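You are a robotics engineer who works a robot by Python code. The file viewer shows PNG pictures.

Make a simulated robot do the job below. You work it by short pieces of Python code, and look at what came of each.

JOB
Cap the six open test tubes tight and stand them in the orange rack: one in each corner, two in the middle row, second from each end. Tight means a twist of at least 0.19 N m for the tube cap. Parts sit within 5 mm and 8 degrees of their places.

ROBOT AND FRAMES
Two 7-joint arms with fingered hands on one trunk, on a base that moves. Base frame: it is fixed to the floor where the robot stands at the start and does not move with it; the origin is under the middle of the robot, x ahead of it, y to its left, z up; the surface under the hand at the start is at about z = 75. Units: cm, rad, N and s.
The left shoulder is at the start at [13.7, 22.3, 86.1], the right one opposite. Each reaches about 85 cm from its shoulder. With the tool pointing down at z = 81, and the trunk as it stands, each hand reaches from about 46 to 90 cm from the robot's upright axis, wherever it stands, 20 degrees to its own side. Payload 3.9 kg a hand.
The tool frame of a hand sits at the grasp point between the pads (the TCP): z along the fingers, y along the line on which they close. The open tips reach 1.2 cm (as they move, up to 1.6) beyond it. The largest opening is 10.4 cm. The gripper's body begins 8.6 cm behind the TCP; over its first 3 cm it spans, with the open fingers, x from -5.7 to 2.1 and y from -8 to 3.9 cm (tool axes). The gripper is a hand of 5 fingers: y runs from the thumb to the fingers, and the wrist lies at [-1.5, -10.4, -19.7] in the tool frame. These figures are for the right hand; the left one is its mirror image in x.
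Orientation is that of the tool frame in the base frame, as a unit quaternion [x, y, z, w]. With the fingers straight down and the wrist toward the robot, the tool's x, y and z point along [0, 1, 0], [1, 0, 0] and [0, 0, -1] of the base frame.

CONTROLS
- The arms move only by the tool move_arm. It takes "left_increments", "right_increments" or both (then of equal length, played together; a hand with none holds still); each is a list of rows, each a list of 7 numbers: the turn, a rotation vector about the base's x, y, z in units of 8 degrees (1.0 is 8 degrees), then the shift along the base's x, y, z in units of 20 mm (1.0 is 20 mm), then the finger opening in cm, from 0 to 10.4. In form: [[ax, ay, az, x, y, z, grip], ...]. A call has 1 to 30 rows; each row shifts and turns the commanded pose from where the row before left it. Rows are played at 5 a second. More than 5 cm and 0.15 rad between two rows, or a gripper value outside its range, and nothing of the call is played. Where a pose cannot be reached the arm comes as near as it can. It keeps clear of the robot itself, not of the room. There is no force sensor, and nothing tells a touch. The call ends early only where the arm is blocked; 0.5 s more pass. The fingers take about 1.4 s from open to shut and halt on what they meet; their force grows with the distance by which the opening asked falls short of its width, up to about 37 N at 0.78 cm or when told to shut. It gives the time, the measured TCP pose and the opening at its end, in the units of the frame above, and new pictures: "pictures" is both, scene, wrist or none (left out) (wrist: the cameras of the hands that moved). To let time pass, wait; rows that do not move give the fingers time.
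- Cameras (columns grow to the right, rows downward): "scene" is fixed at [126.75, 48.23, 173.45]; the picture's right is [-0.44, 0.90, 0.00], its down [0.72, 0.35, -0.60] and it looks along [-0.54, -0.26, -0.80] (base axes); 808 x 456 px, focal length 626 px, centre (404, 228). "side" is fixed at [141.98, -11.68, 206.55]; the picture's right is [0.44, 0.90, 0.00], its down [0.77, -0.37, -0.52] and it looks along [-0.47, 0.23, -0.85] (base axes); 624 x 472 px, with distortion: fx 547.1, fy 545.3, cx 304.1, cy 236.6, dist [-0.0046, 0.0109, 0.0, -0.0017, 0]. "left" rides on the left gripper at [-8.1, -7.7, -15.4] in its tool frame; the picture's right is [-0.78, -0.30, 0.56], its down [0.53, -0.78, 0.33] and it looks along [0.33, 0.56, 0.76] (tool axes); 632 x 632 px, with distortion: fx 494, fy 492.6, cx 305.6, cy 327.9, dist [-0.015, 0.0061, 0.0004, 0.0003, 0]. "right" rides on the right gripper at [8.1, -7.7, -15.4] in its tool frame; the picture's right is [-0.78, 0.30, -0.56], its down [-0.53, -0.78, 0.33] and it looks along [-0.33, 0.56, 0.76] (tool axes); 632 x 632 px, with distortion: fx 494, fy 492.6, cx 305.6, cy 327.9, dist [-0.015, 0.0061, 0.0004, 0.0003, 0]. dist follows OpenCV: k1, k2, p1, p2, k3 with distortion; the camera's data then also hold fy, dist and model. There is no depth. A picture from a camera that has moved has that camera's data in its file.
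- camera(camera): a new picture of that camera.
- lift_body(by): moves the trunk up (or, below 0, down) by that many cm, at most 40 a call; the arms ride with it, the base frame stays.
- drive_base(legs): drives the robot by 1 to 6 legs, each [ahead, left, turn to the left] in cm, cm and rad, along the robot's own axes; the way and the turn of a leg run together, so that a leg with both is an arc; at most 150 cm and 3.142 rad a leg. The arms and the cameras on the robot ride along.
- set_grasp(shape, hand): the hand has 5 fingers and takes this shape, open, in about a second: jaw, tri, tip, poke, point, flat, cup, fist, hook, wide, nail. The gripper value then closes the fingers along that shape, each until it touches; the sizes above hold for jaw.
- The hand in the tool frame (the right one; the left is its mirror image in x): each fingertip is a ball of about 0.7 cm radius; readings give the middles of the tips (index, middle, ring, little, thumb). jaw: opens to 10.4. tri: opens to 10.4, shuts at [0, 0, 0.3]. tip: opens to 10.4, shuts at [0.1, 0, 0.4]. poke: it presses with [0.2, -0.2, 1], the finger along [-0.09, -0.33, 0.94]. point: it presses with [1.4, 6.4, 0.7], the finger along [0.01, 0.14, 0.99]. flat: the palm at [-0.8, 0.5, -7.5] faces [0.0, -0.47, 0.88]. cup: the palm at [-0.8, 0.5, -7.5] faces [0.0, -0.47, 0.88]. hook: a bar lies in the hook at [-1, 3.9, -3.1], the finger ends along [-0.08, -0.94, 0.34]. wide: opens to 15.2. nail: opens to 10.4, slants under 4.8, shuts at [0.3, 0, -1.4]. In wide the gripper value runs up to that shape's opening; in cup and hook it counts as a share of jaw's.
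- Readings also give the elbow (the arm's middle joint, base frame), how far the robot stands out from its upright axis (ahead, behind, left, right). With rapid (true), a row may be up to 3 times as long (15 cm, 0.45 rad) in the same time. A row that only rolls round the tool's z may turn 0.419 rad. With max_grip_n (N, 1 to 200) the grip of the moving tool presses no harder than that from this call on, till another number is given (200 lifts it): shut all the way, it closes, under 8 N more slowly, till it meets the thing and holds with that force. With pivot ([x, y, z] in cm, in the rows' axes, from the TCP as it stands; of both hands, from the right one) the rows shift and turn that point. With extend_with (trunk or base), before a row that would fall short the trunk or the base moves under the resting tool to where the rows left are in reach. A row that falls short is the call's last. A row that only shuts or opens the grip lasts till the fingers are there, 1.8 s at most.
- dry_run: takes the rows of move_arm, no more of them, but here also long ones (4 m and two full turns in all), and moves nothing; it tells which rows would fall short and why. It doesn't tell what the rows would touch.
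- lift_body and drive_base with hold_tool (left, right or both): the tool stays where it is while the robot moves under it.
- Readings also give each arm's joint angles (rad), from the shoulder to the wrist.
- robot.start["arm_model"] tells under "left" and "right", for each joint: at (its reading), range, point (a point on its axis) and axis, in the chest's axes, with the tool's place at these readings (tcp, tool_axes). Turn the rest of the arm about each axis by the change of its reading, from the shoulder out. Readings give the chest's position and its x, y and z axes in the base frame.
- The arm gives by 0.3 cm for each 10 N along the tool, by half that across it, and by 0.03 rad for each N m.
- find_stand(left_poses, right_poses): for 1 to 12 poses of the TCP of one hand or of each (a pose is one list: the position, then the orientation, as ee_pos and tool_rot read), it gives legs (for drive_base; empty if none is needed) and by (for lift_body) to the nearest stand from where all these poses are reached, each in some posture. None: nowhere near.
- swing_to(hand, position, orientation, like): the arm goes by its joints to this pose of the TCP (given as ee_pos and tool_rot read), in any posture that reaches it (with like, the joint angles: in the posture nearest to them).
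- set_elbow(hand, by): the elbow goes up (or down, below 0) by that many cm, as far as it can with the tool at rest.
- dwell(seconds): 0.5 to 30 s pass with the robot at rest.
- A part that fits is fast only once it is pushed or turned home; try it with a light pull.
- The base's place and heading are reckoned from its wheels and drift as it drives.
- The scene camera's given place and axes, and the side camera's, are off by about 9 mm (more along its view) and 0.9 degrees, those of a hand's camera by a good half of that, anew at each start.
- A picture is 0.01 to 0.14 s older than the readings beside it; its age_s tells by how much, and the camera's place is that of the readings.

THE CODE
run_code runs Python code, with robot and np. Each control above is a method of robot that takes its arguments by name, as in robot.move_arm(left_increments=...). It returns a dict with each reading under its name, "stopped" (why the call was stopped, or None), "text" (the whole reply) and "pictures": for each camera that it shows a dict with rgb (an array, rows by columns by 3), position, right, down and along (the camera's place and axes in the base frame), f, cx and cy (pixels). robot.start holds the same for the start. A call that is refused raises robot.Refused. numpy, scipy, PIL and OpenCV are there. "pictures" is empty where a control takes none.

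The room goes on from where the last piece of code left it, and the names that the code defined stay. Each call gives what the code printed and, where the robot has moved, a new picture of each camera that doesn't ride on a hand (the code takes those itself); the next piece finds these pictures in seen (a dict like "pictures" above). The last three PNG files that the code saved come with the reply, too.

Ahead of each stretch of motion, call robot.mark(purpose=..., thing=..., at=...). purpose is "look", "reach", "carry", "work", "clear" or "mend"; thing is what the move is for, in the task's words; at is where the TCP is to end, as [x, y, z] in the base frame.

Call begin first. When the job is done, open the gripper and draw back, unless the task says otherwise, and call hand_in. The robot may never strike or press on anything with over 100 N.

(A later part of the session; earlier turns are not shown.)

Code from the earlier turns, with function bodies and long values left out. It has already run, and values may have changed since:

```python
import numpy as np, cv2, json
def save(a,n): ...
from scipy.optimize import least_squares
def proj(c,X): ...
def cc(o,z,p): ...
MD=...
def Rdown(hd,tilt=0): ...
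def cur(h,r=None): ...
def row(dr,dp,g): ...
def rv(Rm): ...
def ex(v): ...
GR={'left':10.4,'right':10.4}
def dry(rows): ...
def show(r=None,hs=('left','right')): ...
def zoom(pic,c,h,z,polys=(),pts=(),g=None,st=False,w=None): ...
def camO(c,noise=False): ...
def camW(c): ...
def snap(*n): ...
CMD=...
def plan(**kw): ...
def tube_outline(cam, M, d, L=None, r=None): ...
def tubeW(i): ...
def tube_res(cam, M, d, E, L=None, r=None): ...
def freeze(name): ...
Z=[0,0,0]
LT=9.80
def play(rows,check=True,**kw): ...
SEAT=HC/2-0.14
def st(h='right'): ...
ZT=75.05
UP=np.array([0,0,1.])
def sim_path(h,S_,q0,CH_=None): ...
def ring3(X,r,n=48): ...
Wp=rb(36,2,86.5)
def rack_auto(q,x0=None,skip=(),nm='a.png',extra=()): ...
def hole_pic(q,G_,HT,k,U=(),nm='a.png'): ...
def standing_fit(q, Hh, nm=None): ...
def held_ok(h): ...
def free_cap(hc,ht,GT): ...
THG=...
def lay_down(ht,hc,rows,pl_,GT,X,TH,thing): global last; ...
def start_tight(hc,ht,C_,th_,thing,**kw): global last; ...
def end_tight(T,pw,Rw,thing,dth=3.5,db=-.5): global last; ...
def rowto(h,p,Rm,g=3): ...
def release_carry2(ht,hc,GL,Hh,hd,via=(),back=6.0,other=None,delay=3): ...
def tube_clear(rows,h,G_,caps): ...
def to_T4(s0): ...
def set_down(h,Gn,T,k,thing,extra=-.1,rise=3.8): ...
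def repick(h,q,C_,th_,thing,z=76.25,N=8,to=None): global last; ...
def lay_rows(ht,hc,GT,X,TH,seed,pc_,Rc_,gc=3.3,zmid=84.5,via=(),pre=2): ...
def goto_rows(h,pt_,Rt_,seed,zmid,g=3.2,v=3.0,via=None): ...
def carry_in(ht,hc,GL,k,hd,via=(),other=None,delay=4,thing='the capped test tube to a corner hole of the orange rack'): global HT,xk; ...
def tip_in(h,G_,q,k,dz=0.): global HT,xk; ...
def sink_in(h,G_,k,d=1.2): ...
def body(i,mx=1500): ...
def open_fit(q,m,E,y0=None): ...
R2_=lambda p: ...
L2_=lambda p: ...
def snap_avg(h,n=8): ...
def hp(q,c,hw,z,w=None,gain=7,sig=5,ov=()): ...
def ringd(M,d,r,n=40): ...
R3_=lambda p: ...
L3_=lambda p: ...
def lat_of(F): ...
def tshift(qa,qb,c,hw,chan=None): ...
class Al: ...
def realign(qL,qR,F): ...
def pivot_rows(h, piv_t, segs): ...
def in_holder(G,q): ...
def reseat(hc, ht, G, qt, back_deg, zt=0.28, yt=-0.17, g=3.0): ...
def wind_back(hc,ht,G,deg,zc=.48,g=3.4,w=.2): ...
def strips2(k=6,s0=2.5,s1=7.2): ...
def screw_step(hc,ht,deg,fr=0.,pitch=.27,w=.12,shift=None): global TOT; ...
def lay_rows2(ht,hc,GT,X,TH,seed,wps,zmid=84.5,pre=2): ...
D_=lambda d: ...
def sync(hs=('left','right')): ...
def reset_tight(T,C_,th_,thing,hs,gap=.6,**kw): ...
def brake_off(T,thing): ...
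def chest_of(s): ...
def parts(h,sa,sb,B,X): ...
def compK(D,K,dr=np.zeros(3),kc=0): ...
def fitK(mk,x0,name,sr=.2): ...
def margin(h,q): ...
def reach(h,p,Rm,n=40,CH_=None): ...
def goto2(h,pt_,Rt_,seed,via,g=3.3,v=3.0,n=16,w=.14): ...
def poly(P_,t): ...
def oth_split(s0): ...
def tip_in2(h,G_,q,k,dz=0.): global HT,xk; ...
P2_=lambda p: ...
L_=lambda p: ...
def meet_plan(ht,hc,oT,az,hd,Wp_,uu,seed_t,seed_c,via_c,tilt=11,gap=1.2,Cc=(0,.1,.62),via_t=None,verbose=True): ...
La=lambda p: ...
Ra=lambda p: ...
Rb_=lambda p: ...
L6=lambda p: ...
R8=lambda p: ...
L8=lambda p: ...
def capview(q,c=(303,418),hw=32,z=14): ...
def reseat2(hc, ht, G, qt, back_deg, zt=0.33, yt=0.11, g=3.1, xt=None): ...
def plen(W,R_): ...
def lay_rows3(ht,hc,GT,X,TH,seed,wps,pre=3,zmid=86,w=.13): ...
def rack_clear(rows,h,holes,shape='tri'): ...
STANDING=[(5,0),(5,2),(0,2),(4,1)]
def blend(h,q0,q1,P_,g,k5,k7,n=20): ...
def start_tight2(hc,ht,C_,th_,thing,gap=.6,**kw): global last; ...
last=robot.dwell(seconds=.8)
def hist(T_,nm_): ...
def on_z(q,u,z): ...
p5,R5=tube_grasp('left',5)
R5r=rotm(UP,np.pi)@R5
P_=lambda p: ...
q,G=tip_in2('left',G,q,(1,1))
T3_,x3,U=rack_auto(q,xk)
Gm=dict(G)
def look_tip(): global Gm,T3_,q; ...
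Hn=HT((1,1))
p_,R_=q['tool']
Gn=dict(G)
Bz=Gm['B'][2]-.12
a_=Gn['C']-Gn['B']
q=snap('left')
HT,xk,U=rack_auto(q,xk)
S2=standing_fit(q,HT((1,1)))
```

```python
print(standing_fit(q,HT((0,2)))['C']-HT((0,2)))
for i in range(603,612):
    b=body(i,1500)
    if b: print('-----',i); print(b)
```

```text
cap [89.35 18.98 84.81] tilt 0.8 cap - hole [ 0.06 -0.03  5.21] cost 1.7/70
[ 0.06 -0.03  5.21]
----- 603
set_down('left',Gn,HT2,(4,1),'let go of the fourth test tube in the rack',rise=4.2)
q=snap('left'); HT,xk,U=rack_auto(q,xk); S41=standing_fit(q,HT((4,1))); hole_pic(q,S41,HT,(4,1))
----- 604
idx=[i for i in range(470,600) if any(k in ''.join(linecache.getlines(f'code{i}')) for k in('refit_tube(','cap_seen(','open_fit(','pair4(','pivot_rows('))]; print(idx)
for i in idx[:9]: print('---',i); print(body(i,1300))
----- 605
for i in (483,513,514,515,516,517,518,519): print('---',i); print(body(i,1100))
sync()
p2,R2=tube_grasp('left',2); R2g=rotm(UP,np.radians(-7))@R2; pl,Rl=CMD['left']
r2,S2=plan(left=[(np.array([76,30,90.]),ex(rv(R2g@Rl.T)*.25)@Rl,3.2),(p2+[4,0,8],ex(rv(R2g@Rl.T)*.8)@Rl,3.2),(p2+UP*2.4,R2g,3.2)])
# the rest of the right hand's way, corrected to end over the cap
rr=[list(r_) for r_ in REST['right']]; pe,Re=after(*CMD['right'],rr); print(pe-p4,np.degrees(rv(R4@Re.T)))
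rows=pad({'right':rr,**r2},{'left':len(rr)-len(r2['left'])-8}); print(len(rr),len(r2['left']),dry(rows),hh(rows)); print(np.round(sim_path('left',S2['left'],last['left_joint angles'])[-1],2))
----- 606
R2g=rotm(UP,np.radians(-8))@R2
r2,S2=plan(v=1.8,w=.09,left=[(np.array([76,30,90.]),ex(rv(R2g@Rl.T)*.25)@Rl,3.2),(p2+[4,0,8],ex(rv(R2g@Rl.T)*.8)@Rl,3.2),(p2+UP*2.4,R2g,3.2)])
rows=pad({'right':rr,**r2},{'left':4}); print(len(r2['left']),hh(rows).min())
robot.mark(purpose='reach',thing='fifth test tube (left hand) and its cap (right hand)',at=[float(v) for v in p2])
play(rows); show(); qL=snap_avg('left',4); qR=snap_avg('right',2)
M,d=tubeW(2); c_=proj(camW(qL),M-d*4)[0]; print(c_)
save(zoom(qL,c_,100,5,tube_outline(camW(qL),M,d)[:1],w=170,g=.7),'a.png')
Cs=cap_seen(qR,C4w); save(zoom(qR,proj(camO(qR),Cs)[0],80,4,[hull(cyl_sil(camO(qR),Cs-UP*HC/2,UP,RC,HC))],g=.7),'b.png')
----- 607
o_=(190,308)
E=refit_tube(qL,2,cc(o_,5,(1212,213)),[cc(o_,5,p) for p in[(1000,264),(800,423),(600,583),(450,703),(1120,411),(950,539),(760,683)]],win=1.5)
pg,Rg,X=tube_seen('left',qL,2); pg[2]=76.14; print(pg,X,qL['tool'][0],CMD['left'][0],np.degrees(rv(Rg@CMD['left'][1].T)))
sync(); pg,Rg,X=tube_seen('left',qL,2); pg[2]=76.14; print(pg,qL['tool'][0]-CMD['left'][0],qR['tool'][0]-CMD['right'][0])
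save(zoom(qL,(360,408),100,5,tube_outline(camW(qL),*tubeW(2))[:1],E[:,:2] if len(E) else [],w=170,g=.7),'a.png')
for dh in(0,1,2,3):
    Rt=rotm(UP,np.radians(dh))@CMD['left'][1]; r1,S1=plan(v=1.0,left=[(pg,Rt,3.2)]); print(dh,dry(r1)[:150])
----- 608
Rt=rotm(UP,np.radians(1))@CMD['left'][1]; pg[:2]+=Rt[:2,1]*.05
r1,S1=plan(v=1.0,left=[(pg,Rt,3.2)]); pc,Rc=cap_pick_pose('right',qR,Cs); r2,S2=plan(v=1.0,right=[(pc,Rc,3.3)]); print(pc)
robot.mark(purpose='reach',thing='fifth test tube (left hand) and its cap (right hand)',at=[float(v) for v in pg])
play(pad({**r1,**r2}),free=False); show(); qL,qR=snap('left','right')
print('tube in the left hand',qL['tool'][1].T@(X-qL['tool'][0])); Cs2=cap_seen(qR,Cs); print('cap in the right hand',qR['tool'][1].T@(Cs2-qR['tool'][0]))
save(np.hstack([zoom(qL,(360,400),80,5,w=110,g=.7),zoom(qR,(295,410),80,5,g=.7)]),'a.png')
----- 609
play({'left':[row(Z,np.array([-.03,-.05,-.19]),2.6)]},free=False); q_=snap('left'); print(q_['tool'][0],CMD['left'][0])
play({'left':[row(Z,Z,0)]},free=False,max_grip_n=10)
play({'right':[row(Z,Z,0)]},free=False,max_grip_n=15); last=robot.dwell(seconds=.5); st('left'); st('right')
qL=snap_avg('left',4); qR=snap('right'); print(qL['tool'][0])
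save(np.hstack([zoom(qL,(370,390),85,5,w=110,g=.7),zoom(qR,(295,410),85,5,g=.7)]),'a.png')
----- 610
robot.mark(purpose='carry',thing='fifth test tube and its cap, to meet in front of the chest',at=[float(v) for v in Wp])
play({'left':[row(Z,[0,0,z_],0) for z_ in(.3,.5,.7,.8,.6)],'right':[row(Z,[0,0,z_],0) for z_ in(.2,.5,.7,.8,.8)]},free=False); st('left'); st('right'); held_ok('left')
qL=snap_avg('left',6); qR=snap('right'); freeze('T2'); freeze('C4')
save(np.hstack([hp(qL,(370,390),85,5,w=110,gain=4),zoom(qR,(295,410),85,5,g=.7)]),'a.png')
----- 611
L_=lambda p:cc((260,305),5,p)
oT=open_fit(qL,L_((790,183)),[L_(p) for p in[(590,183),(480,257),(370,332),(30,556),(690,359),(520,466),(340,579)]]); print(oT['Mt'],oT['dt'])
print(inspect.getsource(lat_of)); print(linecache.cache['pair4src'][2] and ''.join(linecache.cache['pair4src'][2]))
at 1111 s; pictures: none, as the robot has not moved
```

```python
for i in range(481,500):
    b=body(i,1100)
    if b: print('-----',i); print(b)
```

```text
hand lifts the fourth test tube',at=[float(v) for v in pc])
play(pad({**r2,'right':[row(Z,[0,0,z_],0) for z_ in(.3,.6,.8,.8)]}),free=False); st('right'); print(held_ok('right'))
play({'left':[row(Z,Z,0)]},free=False,max_grip_n=15); last=robot.dwell(seconds=.5); st('left'); st('right')
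qR,qL=snap('right','left'); freeze('T0'); freeze('C5')
save(np.hstack([zoom(qR,(250,395),80,5,w=110,g=.7),zoom(qL,(315,405),80,5,g=.7)]),'a.png')
----- 484
R_=lambda p:cc((140,315),5,p)
<def open_fit>
oT=open_fit(qR,R_((268,217)),[R_(p) for p in[(520,240),(620,298),(400,408),(600,520),(700,578)]]); print(oT['Mt'],oT['dt'])
Rh_=Rhold('right',RB[2]+np.radians(36)); Rh_=align(Rh_@oT['dt'],UP*1.)@Rh_
p,Rm=CMD['right']; q0=np.array(last['right_joint angles']); q1,ok=ik('right',Wp,Rh_,CH,[-.07,.48,-.7,1.82,-.07,.1,1.92],it=100); print(np.round(q1,2),ok)
W=jwps('right',q0,q1,[p,np.r_[p[:2]+[-3,.3],82.5],np.array([69.5,9,86.5]),Wp],0,n=12)
r1,S1=plan(v=2.6,w=.12,right=[w[:3] for w in W[:-1]]+[(Wp,Rh_,0)])
pl,Rl=CMD['left']; Rs=Rdown(RB[2]+np.radians(57)); tp=Wp+Rh_@oT['Mt']+UP*(1.5+HC/2+.65)
r2,S2=plan(v=3.2,left=[(pl+UP*3,Rl,0),(np.r_[pl[:2]*.6+tp[:2]*.4,92.5],Rs,0),(tp+[-.2,3,.6],Rs,0),(tp,Rs,0)])
r2['left']=[row(Z,[0,0,.4],0)]+r2['left']; r2['left'][1][5]-=.2
rows=pad({**r1,**r2},{'left':max(0,len(r1['right'])+2-len(r2['left']))}); print(len(r1['right']),len(r2['left']),dry(rows),hh(rows,('right',oT['Mt'],-oT['dt'])),lowest('right',S1['right'][2:]))
print(np.round([(p_+R_2@(oT['Mt']-oT['dt']*9.8)) for p_,R_2 in traj('right',rows)][::2],1).to
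----- 485
robot.mark(purpose='carry',thing='fourth test tube upright, and its cap above its mouth',at=[float(v) for v in tp])
play(rows); show(); print(held_ok('right'))
qL,qR=snap('left','right')
Mw=qR['tool'][0]+qR['tool'][1]@oT['Mt']; dw=qR['tool'][1]@oT['dt']
print(proj(camO(qR),Mw),proj(camO(qL),Mw))
save(zoom(qR,(185,350),75,7,g=.7,w=125),'a.png')
save(zoom(qL,(375,440),55,10,g=.7,w=85),'b.png')
----- 486
R_=lambda p:cc((60,275),7,p); L_=lambda p:cc((290,385),10,p)
Et=[R_(p) for p in[(1250,613),(1400,700),(1520,772),(1100,832),(1250,925),(1420,1035)]]
Ec=[L_(p) for p in[(750,335),(850,385),(950,430),(680,632),(800,683),(950,728),(1100,772),(1280,815)]]
Rr_=[L_(p) for p in[(470,213),(540,245),(585,310),(598,380),(580,455),(530,520),(455,550)]]
Bt=[R_(p) for p in[(757,268),(545,572),(360,462),(738,303),(632,478),(590,530),(450,520),(400,488),(720,232),(500,550)]]
F=pair2(qR,qL,R_((930,584)),Et,Ec,Rc_=Rr_,M0=Mw,d0=dw,dprior=.05,Cc0=(0,.02,.68),cprior=.15,Bt=Bt)
----- 487
s_=inspect.getsource(pair2)
s_=s_.replace('def pair2(','def pair3(').replace("nm='a.png',Bt=None)","nm='a.png',Bt=None,Mp=(1,1,1),r0=.75,rs=.02)").replace('(M-M0)/1.','Rt_.T@(M-M0)/np.array(Mp),[(x[18]-r0)/rs]').replace('x[16:]/.35','x[16:18]/.35').replace('r=.775','r=x[18]').replace('ring_res(cam,M,d,rr,','ring_res(cam,M,d,x[18]-.035,')
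s_=s_.replace('np.zeros(8)]','np.zeros(8),r0]').replace('.3,.3])','.3,.3,.02])').replace('np.zeros((3,18))','np.zeros((3,19))').replace('tube_outline(cam,M,d))','tube_outline(cam,M,d,r=s.x[18]))')
exec(s_); linecache.cache['pair3src']=(len(s_),None,s_.splitlines(True),'pair3src')
F=pair3(qR,qL,R_((930,584)),Et,Ec,Rc_=Rr_,M0=Mw,d0=dw,dprior=.05,Cc0=(0.05,.05,.68),cprior=.1,Bt=Bt,Mp=(.3,.12,.2))
----- 488
F['a']=(F['a']-qL['tool'][1][:,2])/2; F['a']/=np.linalg.norm(F['a'])
tp,tR=cap_target('left',F,0.18); print(tp,tR[:,2])
robot.mark(purpose='carry',thing='fourth cap onto the tube',at=[float(v) for v in tp])
p,Rm=CMD['left']; v=rv(tR@Rm.T); d=tp-p
play({'left':[row(v*g,d*[g,g,f],0) for f,g in((.25,.5),(.35,.35),(.27,.15),(.13,0))]},free=False)
qL0,qR0=qL,qR; qL,qR=snap('left','right'); st('left'); st('right')
save(zoom(qR,(205,355),60,8,g=.7,w=110),'a.png')
save(enh(qL,(365,425),50,10,w=80,gain=2.0),'b.png')
----- 489
R2_=lambda p:cc((95,295),8,p); L2_=lambda p:cc((285,375),10,p)
Ec=[L2_(p) for p in[(660,357),(780,408),(880,450),(530,640),(610,668),(760,725),(900,775),(1100,832),(1230,866)]]
Bt=[R2_(p) for p in[(876,340),(650,686),(432,550),(868,382),(745,588),(700,642),(520,617),(470,585),(835,303),(590,660)]]
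F1=pair3(qR,qL,R_((930,584)),Et,Ec,M0=F['M'],d0=F['d'],dprior=.02,Cc0=F['Cc'],cprior=.06,Bt=Bt,aprior=.03,Mp=(.15,.12,.15),r0=.73,rs=.01)
----- 490
F=F1; t1,_=cap_target('left',F,0.12,False); p,Rm=CMD['left']; q0R=qR
play({'left':[row(Z,t1-p,0),row(Z,Z,0)]+[row(Z,-F['d']*.17,0)]*3},free=False)
qL,qR=snap('left','right'); print(qL['tool'][0],CMD['left'][0],cam_motion(q0R,qR)); st('left'); st('right')
save(zoom(qR,(205,355),60,8,tube_outline(camO(qR),qR['tool'][0]+qR['tool'][1]@F['Mt'],qR['tool'][1]@F['dt'],r=.73),g=.7,w=110),'a.png')
print(inspect.getsource(cam_motion)); print(inspect.getsource(hang_fit))
----- 491
qLc,qRc=qL,qR
robot.mark(purpose='mend',thing='fourth cap: caught on the rim, lift and centre it',at=[float(v) for v in CMD['left'][0]+UP*.7])
play({'left':[row(Z,F['d']*.35,0),row(Z,F['d']*.35,0)]},free=False)
qL,qR=snap('left','right'); st('left'); st('right'); print(qL['tool'][0],CMD['left'][0],cam_motion(q0R,qR))
save(zoom(qR,(205,355),60,8,g=.7,w=110),'a.png')
save(np.vstack([enh(q_,(365,425),45,10,w=80,gain=2.0) for q_ in(qL,qLc)]),'b.png')
----- 492
L2_=lambda p:cc((285,380),10,p)
Et=[R2_(p) for p in[(1130,540),(1300,635),(1450,722),(960,808),(1100,884),(1230,956)]]
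Ec=[L2_(p) for p in[(640,325),(760,375),(860,420),(520,622),(600,648),(760,695),(900,737),(1100,787),(1250,822)]]
Bt=[R2_(p) for p in[(866,305),(660,660),(437,548),(700,198),(780,248),(520,598),(600,640),(852,360),(838,400),(715,600),(695,640),(445,510)]]
mt=R2_((787,533))
F2=pair3(qR,qL,mt,Et,Ec,M0=F['M'],d0=F['d'],dprior=.04,Cc0=F['Cc'],cprior=.12,Bt=Bt,aprior=.08,Mp=(.15,.15,.2),r0=.73,rs=.01)
----- 493
<def snap_avg>
<def hp>
qLa=snap_avg('left'); qRa=snap_avg('right')
<def ringd>
save(hp(qLa,(360,430),40,14,w=65,ov=[proj(F2['cc'],ringd(F2['M']-F2['d']*1.12,F2['d'],.83))]),'a.png')
save(hp(qRa,(205,360),40,14,w=65,gain=4,ov=[proj(F2['ct'],ringd(F2['M']-F2['d']*1.12,F2['d'],.83))]),'b.png')
----- 494
F=F2
play({'left':[row(Z,np.array([-.13,.055,-.06]),0),row(Z,np.array([0,0,-.06]),0)]},free=False)
qL=snap_avg('left'); qR=snap_avg('right'); st('left'); st('right')
save(zoom(qR,(195,355),42,14,g=.7,w=65),'a.png'); save(hp(qL,(360,425),40,14,w=65,gain=5),'b.png')
----- 495
R3_=lambda p:cc((130,313),14,p); L3_=lambda p:cc((295,385),14,p)
Ec=[L3_(p) for p in[(834,418),(1004,480),(1124,525),(677,832),(757,858),(1247,985),(1497,1050),(1677,1090)]]
Bt=[R3_(p) for p in[(995,335),(615,942),(220,735),(930,270),(330,815),(450,885),(975,410),(755,790),(690,875),(262,612)]]
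mt=R3_((877,680))
F3=pair3(qR,qL,mt,Et,Ec,M0=F['M'],d0=F['d'],dprior=.02,Cc0=F['Cc'],cprior=.12,Bt=Bt,aprior=.08,Mp=(.15,.15,.2),r0=.73,rs=.01)
----- 496
F=F3
play({'left':[row(Z,np.array([-.04,-.08,-.08]),0),row(Z,np.array([-.03,-.06,-.08]),0)]},free=False)
qL=snap_avg('left'); qR=snap_avg('right'); st('left'); st('right')
save(zoom(qR,(195,355),42,14,g=.7,w=65),'a.png'); save(hp(qL,(360,425),40,14,w=65,gain=5),'b.png')
----- 497
Ec=[e_+np.array([-42,-52])/14 for e_ in Ec]; Bt=[b_+np.array([77,40])/14 for b_ in Bt]
F4=pair3(qR,qL,mt,Et,Ec,M0=F['M'],d0=F['d'],dprior=.02,Cc0=F['Cc'],cprior=.06,Bt=Bt,aprior=.05,Mp=(.1,.1,.1),r0=.73,rs=.01)
<def lat_of>
l_,g_=lat_of(F4)
if np.linalg.norm(l_)<.055:
    F=F4; q0R=qR
    robot.mark(purpose='carry',thing='fourth cap onto the tube',at=[float(v) for v in CMD['left'][0]-F['d']*.8])
    play({'left':[row(Z,-F['d']*.1-l_*.7,0),row(Z,-F['d']*.1,0),row(Z,-F['d']*.12,0)]},free=False)
    qL=snap_avg('left',4); qR=snap_avg('right',4); print(cam_motion(q0R,qR)); save(zoom(qR,(195,355),42,14,g=.7,w=65),'b.png')
----- 498
st('left'); st('right'); qL=snap_avg('left',10); qR=snap_avg('right',10)
save(hp(qL,(360,425),40,14,w=65,gain=5),'b.png')
save(zoom(qL,(325,415),45,12,g=.6,w=65),'a.png')
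----- 499
ids=[q_['id'] for q_ in PICS[-40:] if q_['name']=='left']; print(ids,qL0['id'])
L_=lambda p:cc((290,385),10,p)
save(hp(qL0,(360,430),40,14,w=65,gain=5),'a.png')
at 1111 s; pictures: none, as the robot has not moved
```

```python
sync()
print(p5,R5r,CMD['left'][0],GR)
M5,d5=tubeW(5); print(M5,d5,np.degrees(np.arctan2(d5[1],d5[0])))
pl,Rl=CMD['left']; print(np.degrees(rv(R5r@Rl.T)))
g5=M5-d5*4.9; g5[2]=76.14
r2,S2_=plan(v=3.2,w=.1,left=[(pl+[-2,5,2.],ex(rv(R5r@Rl.T)*.08)@Rl,3.2),(np.array([73,50,90.]),ex(rv(R5r@Rl.T)*.6)@Rl,3.2),(g5+[.5,-2,8],R5r,3.2),(g5+UP*3,R5r,3.2)])
print(len(r2['left']),dry(r2)); print(rack_clear(r2,'left',STANDING)); print(np.round(sim_path('left',S2_['left'],last['left_joint angles'])[::2],2))
print(MD['left']['rg'].T)
```

```text
left bookkeeping off by [-0.03  0.01  0.04]
right bookkeeping off by [-0.02  0.08  0.  ]
[67.36 67.54 76.13] [[-0.97  0.24  0.  ]
 [ 0.24  0.97  0.  ]
 [ 0.    0.   -1.  ]] [85.14 21.29 89.55] {'left': 3.2, 'right': 4.2}
[62.26 68.63 75.86] [-0.97  0.23  0.  ] 166.42925441775162
[ 0.66  1.46 51.6 ]
19 every row is in reach
[ 2.7  3.2  5.   4.3  3.9  4.1  3.9  5.2  7.2  9.6 12.3 14.8 17.  18.1 19.1 20.5 22.1 22.7 22.6 22.6]
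[[ 1.51  0.08 -1.85  1.29  0.89 -1.21  1.63  1.  ]
 [ 1.55  0.2  -1.84  1.43  0.89 -1.26  1.68  1.  ]
 [ 1.57  0.34 -1.86  1.56  0.88 -1.31  1.75  1.  ]
 [ 1.57  0.48 -1.88  1.65  0.86 -1.34  1.82  1.  ]
 [ 1.58  0.61 -1.9   1.72  0.85 -1.36  1.86  1.  ]
 [ 1.58  0.74 -1.91  1.75  0.84 -1.36  1.88  1.  ]
 [ 1.56  0.84 -1.93  1.73  0.83 -1.34  1.9   1.  ]
 [ 1.52  0.91 -1.95  1.66  0.82 -1.3   1.93  1.  ]
 [ 1.48  0.95 -1.96  1.55  0.83 -1.25  1.94  1.  ]
 [ 1.4   0.94 -1.98  1.42  0.81 -1.13  1.95  1.  ]]
[[-1.15 -0.4  -2.57  0.03 -2.86 -2.01 -3.  ]
 [ 2.97  2.57  2.57  2.51  2.86  2.01  3.  ]]
at 1111 s; pictures: scene, side
```

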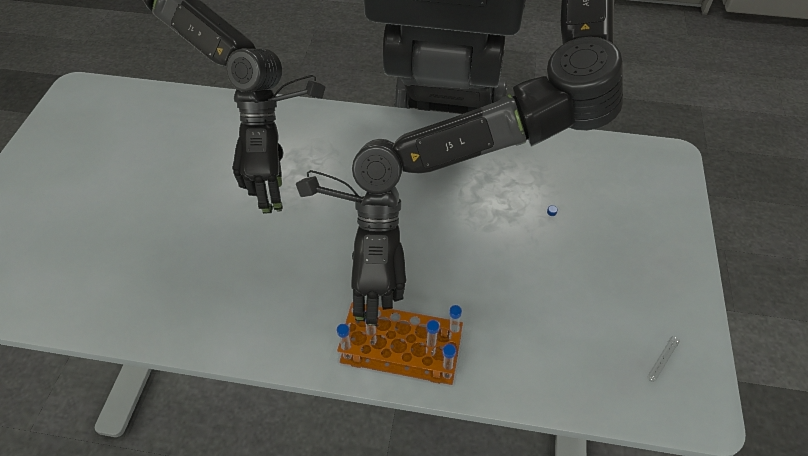

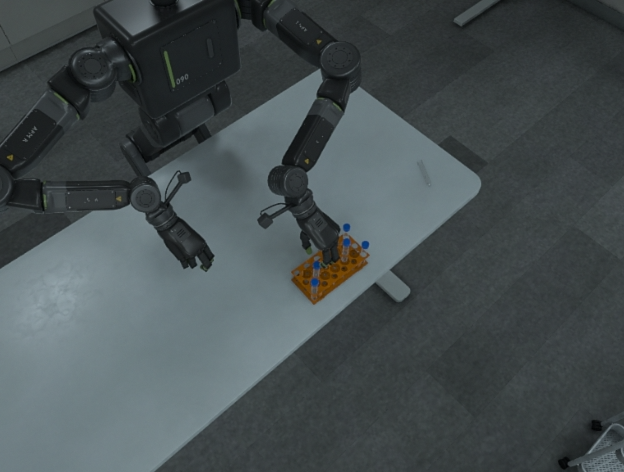

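```python
r2,S2_=plan(v=3.2,w=.1,left=[(pl+[-2,5,2.],ex(rv(R5r@Rl.T)*.08)@Rl,3.2),(np.array([73,50,90.]),ex(rv(R5r@Rl.T)*.6)@Rl,3.2),(g5+[.8,-3,9.5],R5r,3.2),(g5+UP*6,R5r,3.2)])
robot.mark(purpose='reach',thing='sixth test tube',at=[float(v) for v in g5])
play(r2); show(); qL=snap_avg('left',4)
M,d=tubeW(5); c_=proj(camW(qL),M-d*4.9)[0]; print(c_)
save(zoom(qL,c_,100,6,tube_outline(camW(qL),M,d)[:1],w=150,g=.7),'a.png')
```

```text
left err [ 0.14 -0.18 -0.  ] [-0.  0. -0.]
t 1116.2 stopped None chest [27.19, 9.86, 121.26]
left [67.16 67.3  82.14] x [-0.97  0.24  0.  ] z [-0. -0. -1.] hd 76.1 w 3.3 
   q [1.417, 0.967, -1.946, 1.461, 0.815, -1.171, 1.916] elb [37.08, 62.29, 117.27] 
   tips [[-0.98, 2.3, 0.42], [0.84, 2.43, 0.4], [2.53, -0.75, -5.68], [3.75, -0.78, -6.21], [-0.01, -2.45, 0.34]]
right [70.81 -4.81 87.03] x [-0.42  0.91 -0.  ] z [ 0.  0. -1.] hd 25.0 w 4.18 
   q [1.025, 1.302, -1.548, 2.318, 0.478, -0.962, 1.182] elb [53.49, -38.62, 115.69] 
   tips [[0.83, 2.82, 0.34], [-0.94, 2.8, 0.34], [-2.55, -0.8, -5.52], [-3.62, -0.83, -6.2], [0.0, -2.85, 0.28]]
[371.84 434.51]
at 1116 s; pictures: scene, side, a.png
```

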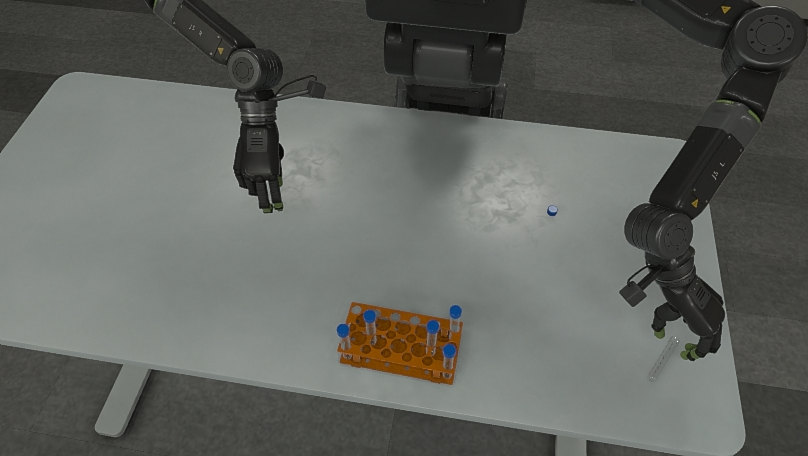

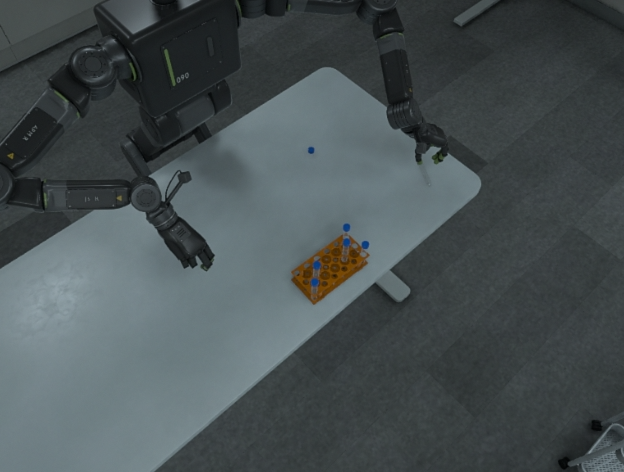

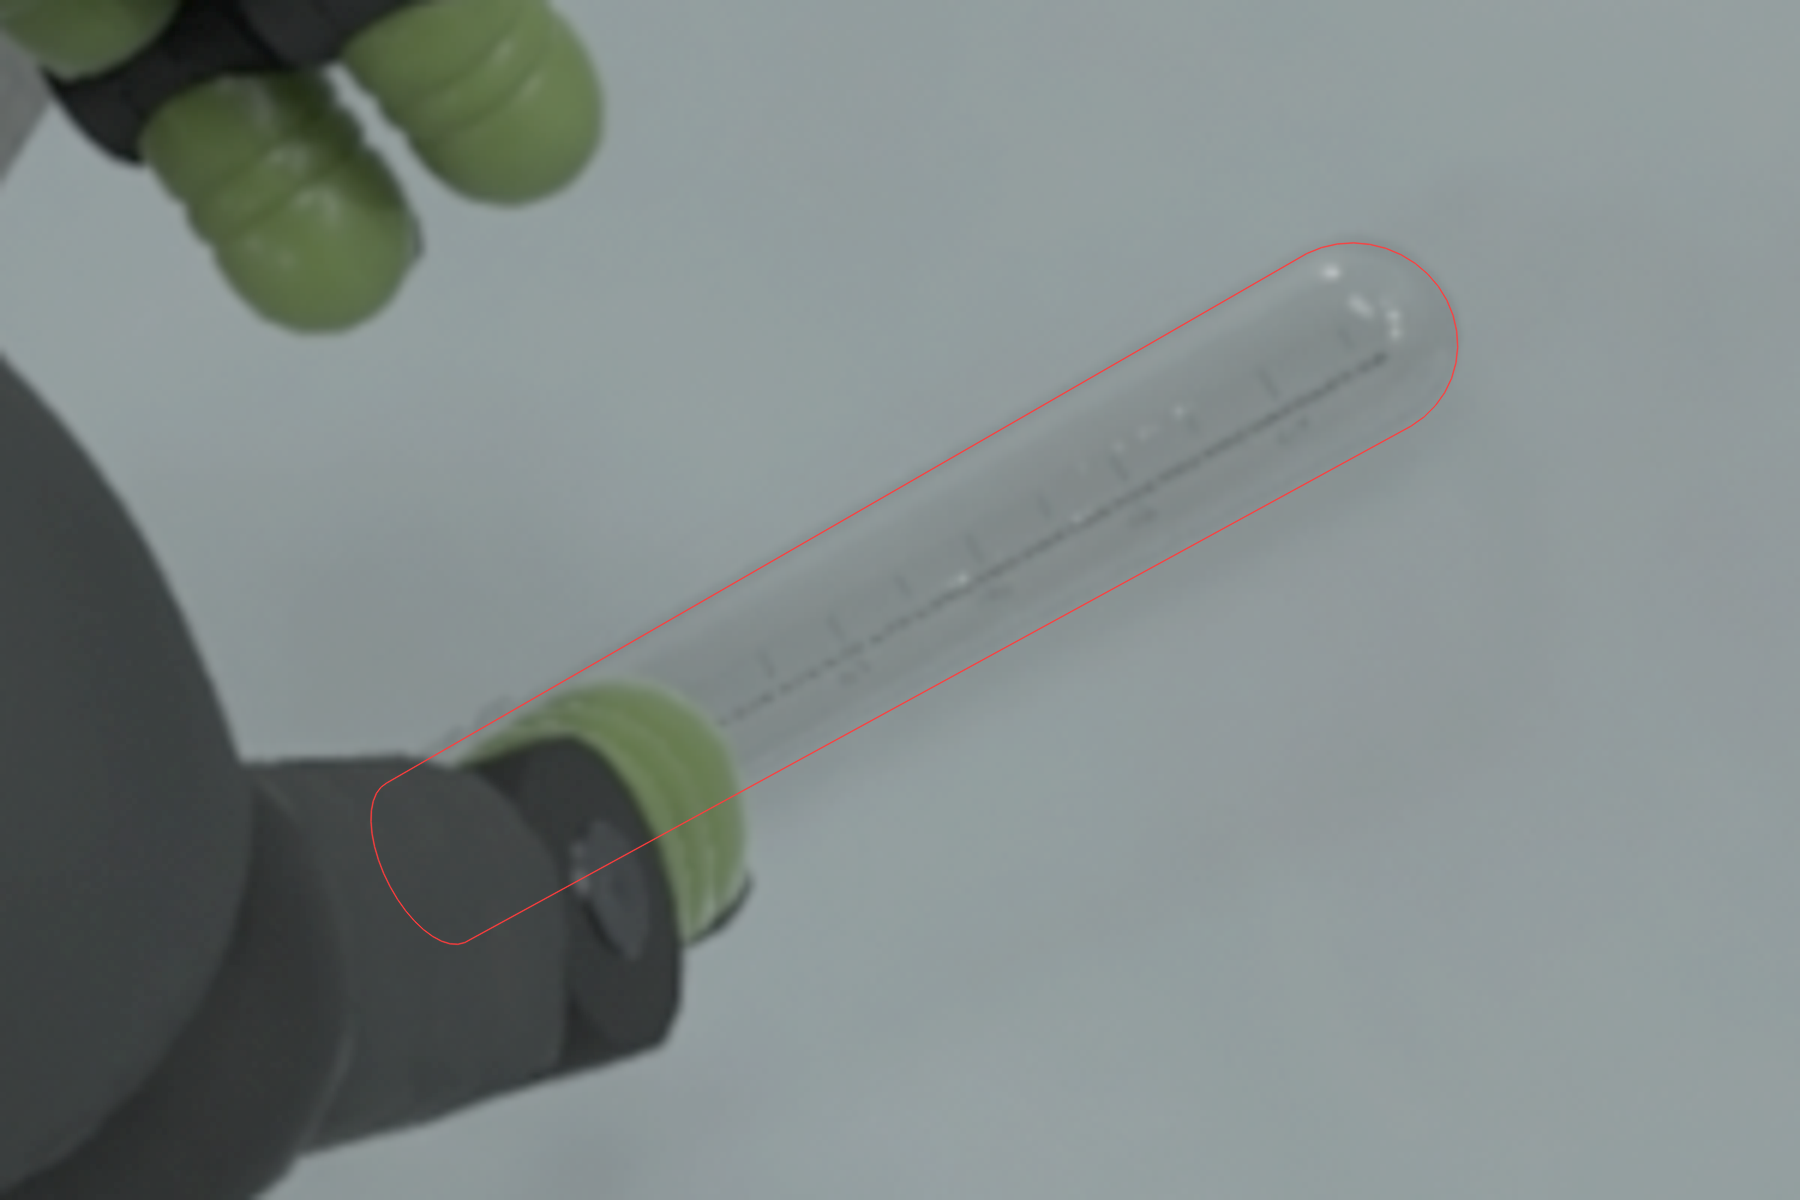

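```python
save(hp(qL,(372,435),100,6,w=150,gain=6),'a.png')
for i in (478,479,480,481,482,483): print('--',i); print(body(i,1000))
```

```text
-- 478
for i in list(range(260,271))+[273,288,289,290]:
    b=body(i,1100)
    print('###',i,'\n',b)
for n in ['screw2','_hf','relcap','Rhold','tube_R']:
    print(inspect.getsource(globals()[n]))
-- 479
print(TOT,[(round(o['z'],2),round(o['sl'],2)) for o in HO])
for i in list(range(292,295))+[297,298]+list(range(300,312)):
    b=body(i,700)
    if 'play(' in b or 'screw_step' in b: print('###',i,'\n',b)
qR=snap('right')
save(zoom(qR,(250,415),90,5,tube_outline(camW(qR),*tubeW(0)),w=150,g=.7),'a.png')
-- 480
for i in list(range(196,216)):
    b=body(i,800)
    if 'play(' in b or 'screw' in b: print('###',i,'\n',b)
print(inspect.getsource(coarse))
for l in LOG:
    pass
print([ (round(l['time']),np.round(l['left_joint angles'],2).tolist()) for l in LOG if 'left_joint angles' in l and l['left_ee_pos'][2]>91 and abs(l['left_ee_pos'][0]-63.8)<1.5 and l['time']<420][::2] if 'left_ee_pos' in LOG[0] else LOG[0].keys())
-- 481
o_=(100,325)
E=refit_tube(qR,0,cc(o_,5,(368,214)),[cc(o_,5,p) for p in[(600,243),(800,362),(1000,480),(500,402),(700,516),(850,600)]],win=1.5)
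pg,Rg,X=tube_seen('right',qR,0); pg[2]=76.2; print(pg,X,qR['tool'][0],CMD['right'][0])
save(zoom(qR,(250,415),90,5,tube_outline(camW(qR),*tubeW(0)),E[:,:2] if len(E) else [],w=150,g=.7),'a.png')
C5=w2o(np.r_[V('C5')[:2],75.6]); print(C5)
pl,Rl=CMD['left']
for hd in (45,57):
    Rc=Rdown(RB[2]+np.radians(hd)); pc=np.r_[C5[:2],76.2]-Rc@[0,.1,0]
    r2,S2=plan(left=[(np.array([82,38,90.]),ex(rv(Rc@Rl.T)*.3)@Rl,3.3),(pc+[1,-3,8],Rc,3.3),(pc+[0,0,2.6],Rc,3.3)])
    print(hd,len(r2['left']),dry(r2),np.round(sim_path('left',S2['left'],last['left_joint angles'])[-1],2))
    for hs in (57,65,72):
        Rs=Rdown(RB[2]+np.radians(hs)); tp=Wp+UP*5.6
        r3,S3=plan(start={'left':(pc+[0,0,2.6],Rc)},left=[(tp+[0,10,2],Rs,0),(tp,Rs,0)])
        t=robot.dry_run(left_increments=coarse(r2['left'],6)+coarse(r3['left'],5)+[row(-UP*np.radians(20),Z,0)]*19)['tex
-- 482
Rc=Rdown(RB[2]+np.radians(50)); pc=np.r_[C5[:2],76.2]-Rc@[0,.1,0]
r2,S2=plan(left=[(np.array([82,38,90.]),ex(rv(Rc@Rl.T)*.3)@Rl,3.3),(pc+[1,-3,8],Rc,3.3),(pc+[0,0,2.6],Rc,3.3)])
pg[:2]+=Rg[:2,1]*.05
r1,S1=plan(v=1.0,right=[(pg,Rg,3.2)])
rows=pad({**r1,**r2},{'right':len(r2['left'])-len(r1['right'])})
robot.mark(purpose='reach',thing='fourth test tube (right hand) and its cap (left hand)',at=[float(v) for v in pg])
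play(rows,free=False); show()
play({'right':[row(Z,Z,0)]},free=False,max_grip_n=9); last=robot.dwell(seconds=.6); st('right')
qa,qL=snap('right','left'); oa=held_fit(qa,z0=.4); print(oa['z'],oa['sl'])
Cs=cap_seen(qL,C5)
save(np.hstack([oa['im'],zoom(qL,proj(camO(qL),Cs)[0],80,4,[hull(cyl_sil(camO(qL),Cs-UP*HC/2,UP,RC,HC))],g=.7)]),'a.png')
-- 483
pc,Rc=cap_pick_pose('left',qL,Cs); r2,S=plan(v=1.0,left=[(pc,Rc,3.3)])
robot.mark(purpose='reach',thing='fourth cap; the right hand lifts the fourth test tube',at=[float(v) for v in pc])
play(pad({**r2,'right':[row(Z,[0,0,z_],0) for z_ in(.3,.6,.8,.8)]}),free=False); st('right'); print(held_ok('right'))
play({'left':[row(Z,Z,0)]},free=False,max_grip_n=15); last=robot.dwell(seconds=.5); st('left'); st('right')
qR,qL=snap('right','left'); freeze('T0'); freeze('C5')
save(np.hstack([zoom(qR,(250,395),80,5,w=110,g=.7),zoom(qL,(315,405),80,5,g=.7)]),'a.png')
at 1116 s; pictures: a.png
```

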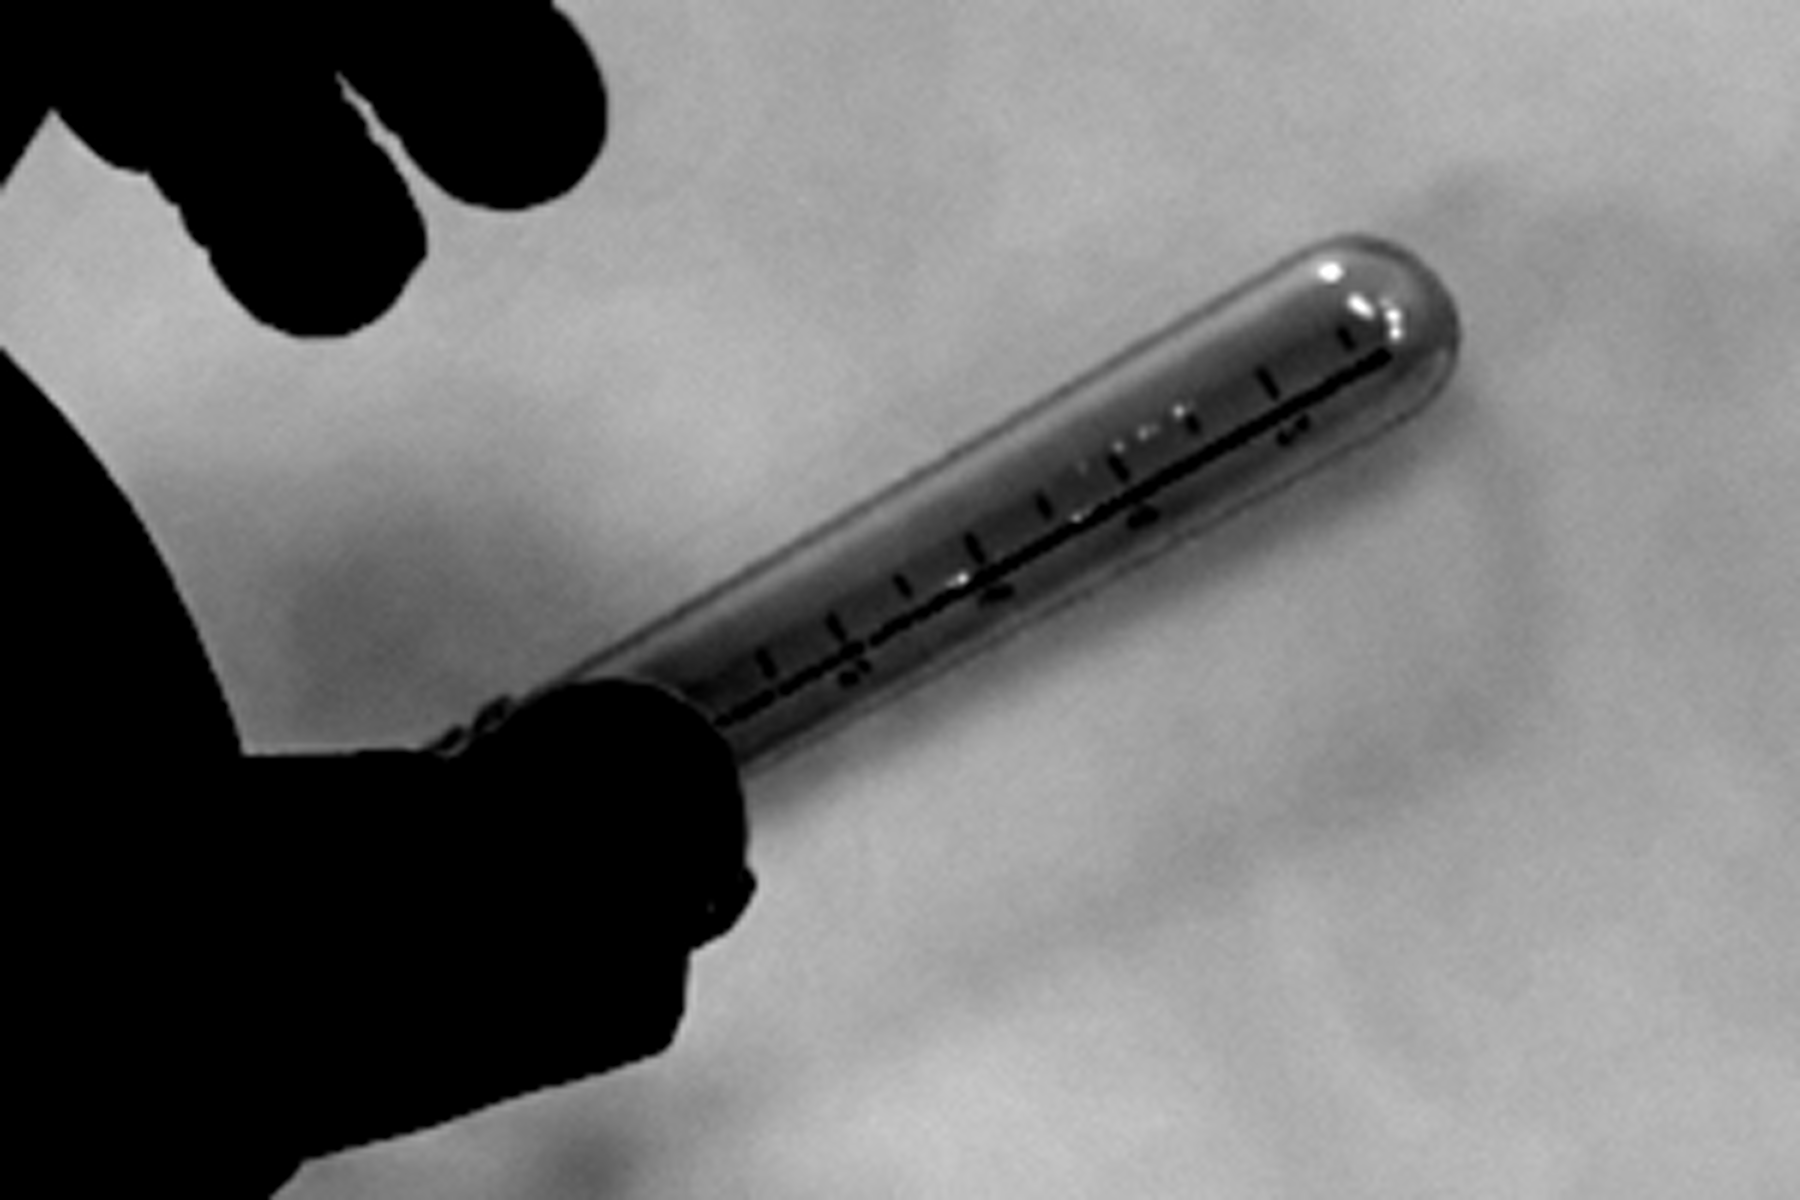

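```python
def open_lying(q,E,M0,th0,m=None,zc=None):
    cam=camO(q); zc=zc or ZT+.8; E=np.array(E)
    def un(x): d=np.array([np.cos(x[2]),np.sin(x[2]),0]); return np.r_[x[:2],zc+x[3]],d
    s=least_squares(lambda x:np.r_[tube_res(cam,*un(x),E,L=LT,r=.79)/.6,(x[:2]-M0[:2])/2.,x[3]/.06,(proj(cam,un(x)[0])[0]-m)/.7 if m is not None else []],np.r_[M0[:2],th0,0],loss='soft_l1')
    M,d=un(s.x); print('mouth',M,'dir %.1f'%np.degrees(s.x[2]),'rms %.2f'%s.fun.std()); return M,d
o_=(222,335)
E=[cc(o_,6,p) for p in[(600,658),(800,542),(1000,426),(1200,308),(1300,250),(1360,234),(1420,260),(1455,305),(1460,345),(1440,395),(1400,425),(1200,530),(1000,637),(800,745)]]
M5,d5=open_lying(qL,E,M5,np.radians(166.4))
X=M5-d5*4.9; th=np.arctan2(d5[1],d5[0]); Rg=Rdown(th-np.pi/2)
print(X,qL['tool'][0],CMD['left'][0],np.degrees(rv(Rg@CMD['left'][1].T)))
pg=CMD['left'][0]+(X-qL['tool'][0])*[1,1,0]+Rg[:,1]*.03; pg[2]=76.2
r1,S1=plan(v=1.4,left=[(np.r_[pg[:2],79],Rg,3.2),(pg,Rg,3.2)]); print(len(r1['left']),dry(r1))
robot.mark(purpose='reach',thing='sixth test tube',at=[float(v) for v in pg])
play(r1,free=False); show(); qL=snap_avg('left',4)
print('tube in the left hand',qL['tool'][1].T@(X-qL['tool'][0]),qL['tool'][0])
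save(hp(qL,(350,400),90,6,w=150,gain=5,ov=[tube_outline(camO(qL),M5,d5,L=LT,r=.79)[0]]),'a.png')
```

```text
mouth [62.32 68.76 75.8 ] dir 166.8 rms 1.57
[67.09 67.64 75.8 ] [67.13 67.37 82.17] [67.06 67.42 82.14] [ 0.06 -0.04  0.56]
6 every row is in reach
   left err [-0.11  0.04  0.02] [-0.  0. -0.]
t 1117.6 stopped None chest [27.12, 9.92, 121.03]
left [66.92 67.76 76.22] x [-0.97  0.23  0.  ] z [-0. -0. -1.] hd 76.6 w 3.31 
   q [1.312, 0.887, -1.979, 1.319, 0.785, -1.061, 1.979] elb [39.36, 61.64, 114.23] 
   tips [[-0.98, 2.3, 0.42], [0.84, 2.43, 0.4], [2.53, -0.75, -5.68], [3.75, -0.78, -6.21], [-0.01, -2.45, 0.34]]
right [70.82 -4.82 87.03] x [-0.42  0.91 -0.  ] z [ 0.  0. -1.] hd 25.0 w 4.18 
   q [1.031, 1.307, -1.545, 2.323, 0.487, -0.967, 1.178] elb [53.52, -38.43, 115.4] 
   tips [[0.83, 2.82, 0.34], [-0.94, 2.8, 0.34], [-2.55, -0.8, -5.52], [-3.62, -0.83, -6.2], [0.0, -2.85, 0.28]]
tube in the left hand [-0.15 -0.11  0.48] [66.98 67.78 76.28]
at 1118 s; pictures: scene, side, a.png
```

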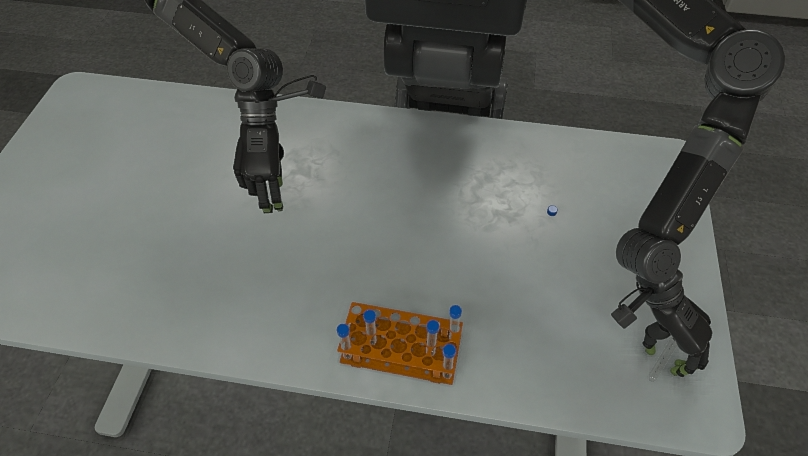

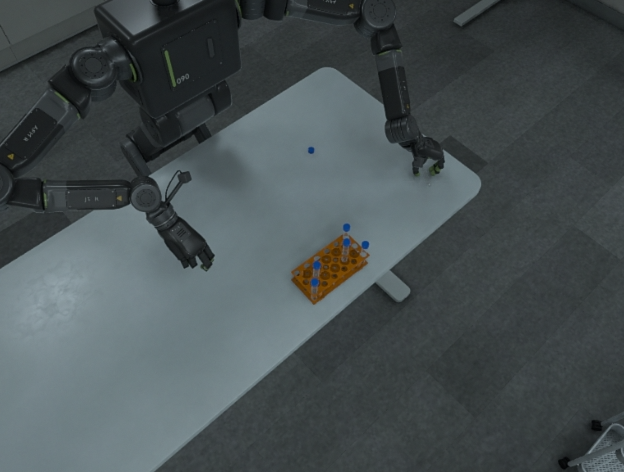

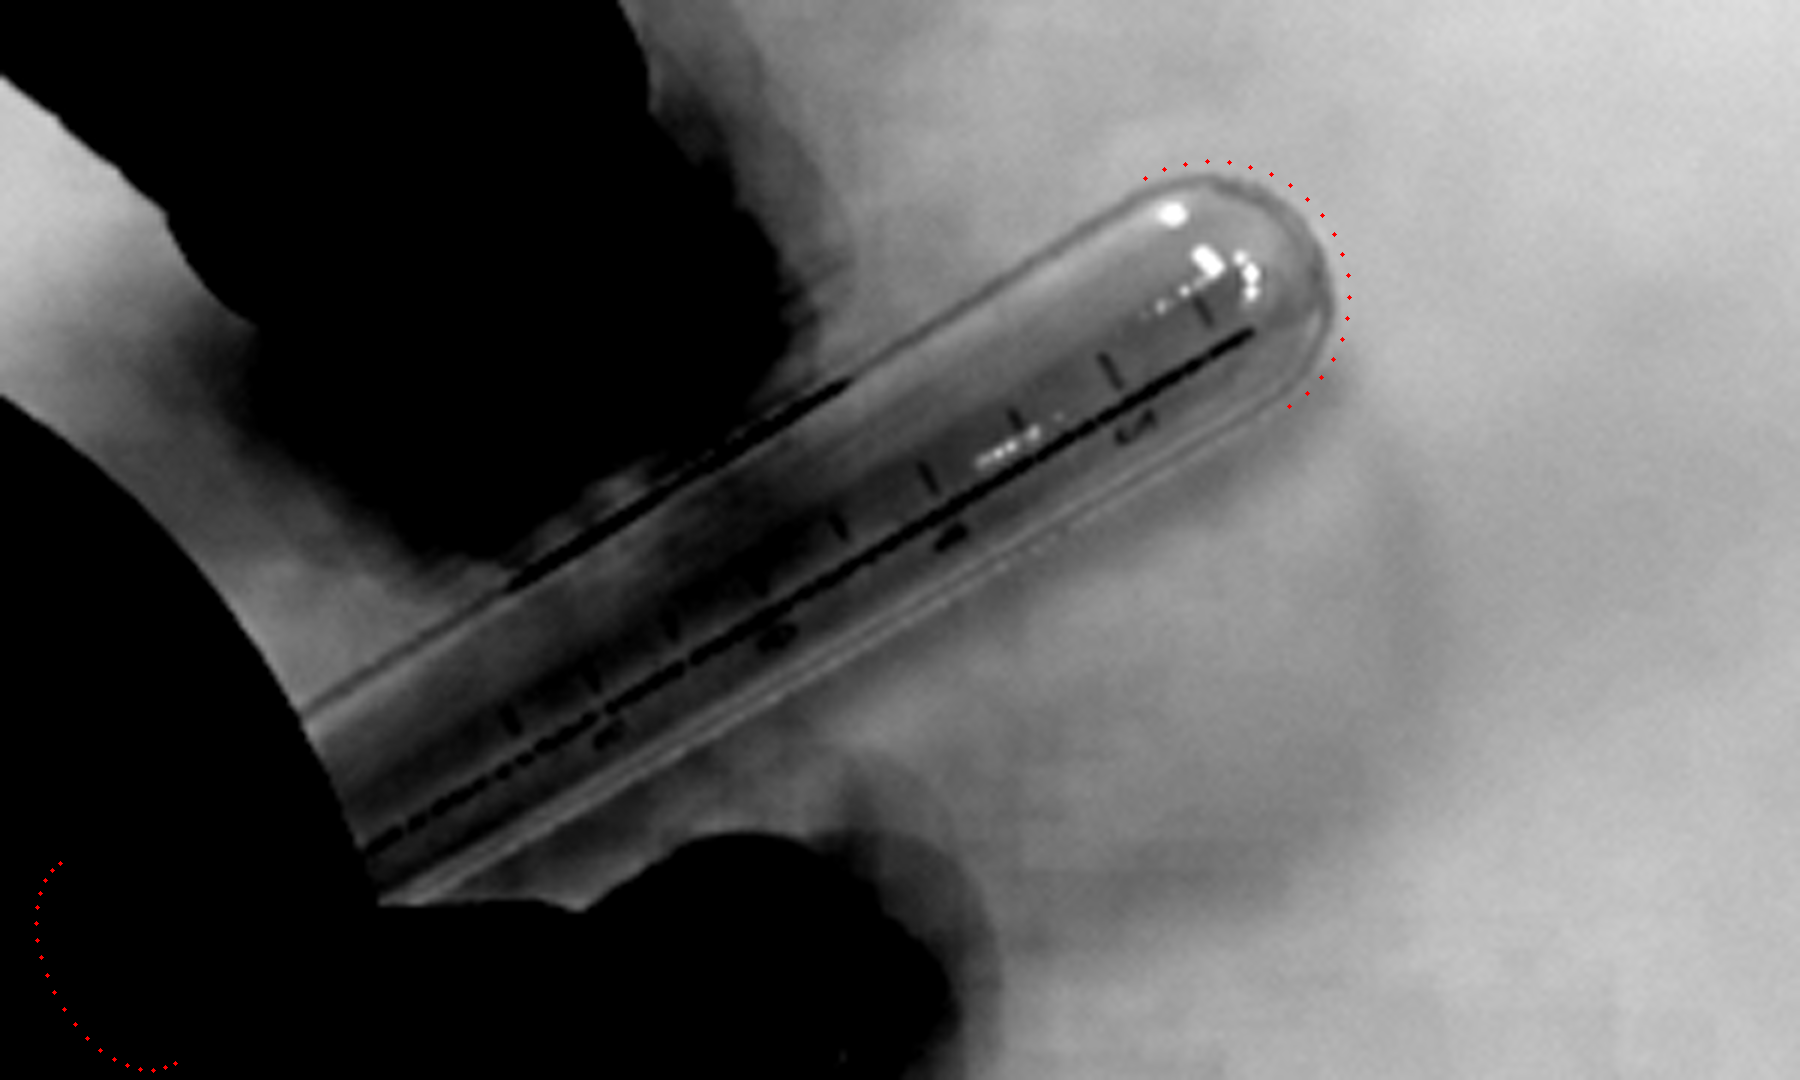

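```python
Rm=CMD['left'][1]
play({'left':[row(Z,-Rm[:,1]*.08-UP*.17,2.6)]},free=False)
play({'left':[row(Z,Z,0)]},free=False,max_grip_n=10); last=robot.dwell(seconds=.5); st('left')
print(cur('left')[0],CMD['left'][0],Wp)
XL=np.array([68.,15.5,76.2]); RL=Rdown(THG-np.pi/2)
pl,Rl=CMD['left']
robot.mark(purpose='carry',thing='sixth test tube, to within reach of the right hand',at=[float(v) for v in XL])
play({'left':[row(Z,[0,0,z_],0) for z_ in(.3,.5,.7,.8,.7)]},free=False); st('left'); held_ok('left')
qL=snap_avg('left',4); freeze('T5')
save(hp(qL,(350,400),90,6,w=150,gain=5),'a.png')
```

```text
left err [-0.02  0.1   0.08] [-0.  0. -0.]
   left err [0.2  0.05 0.07] [-0. -0. -0.]
   left w 1.69 I [-0.88, 1.49, 0.27] M [0.87, 1.32, 0.35] T [-0.12, -1.21, 0.25]
[67.2  67.68 76.08] [67.01 67.64 76.03] [63.85 21.31 86.5 ]
   left err [-0.14  0.01  0.04] [-0.  0. -0.]
   left w 1.64 I [-0.87, 1.43, 0.39] M [0.87, 1.32, 0.35] T [0.08, -1.18, 0.19]
pad gap 2.55
at 1121 s; pictures: scene, side, a.png
```

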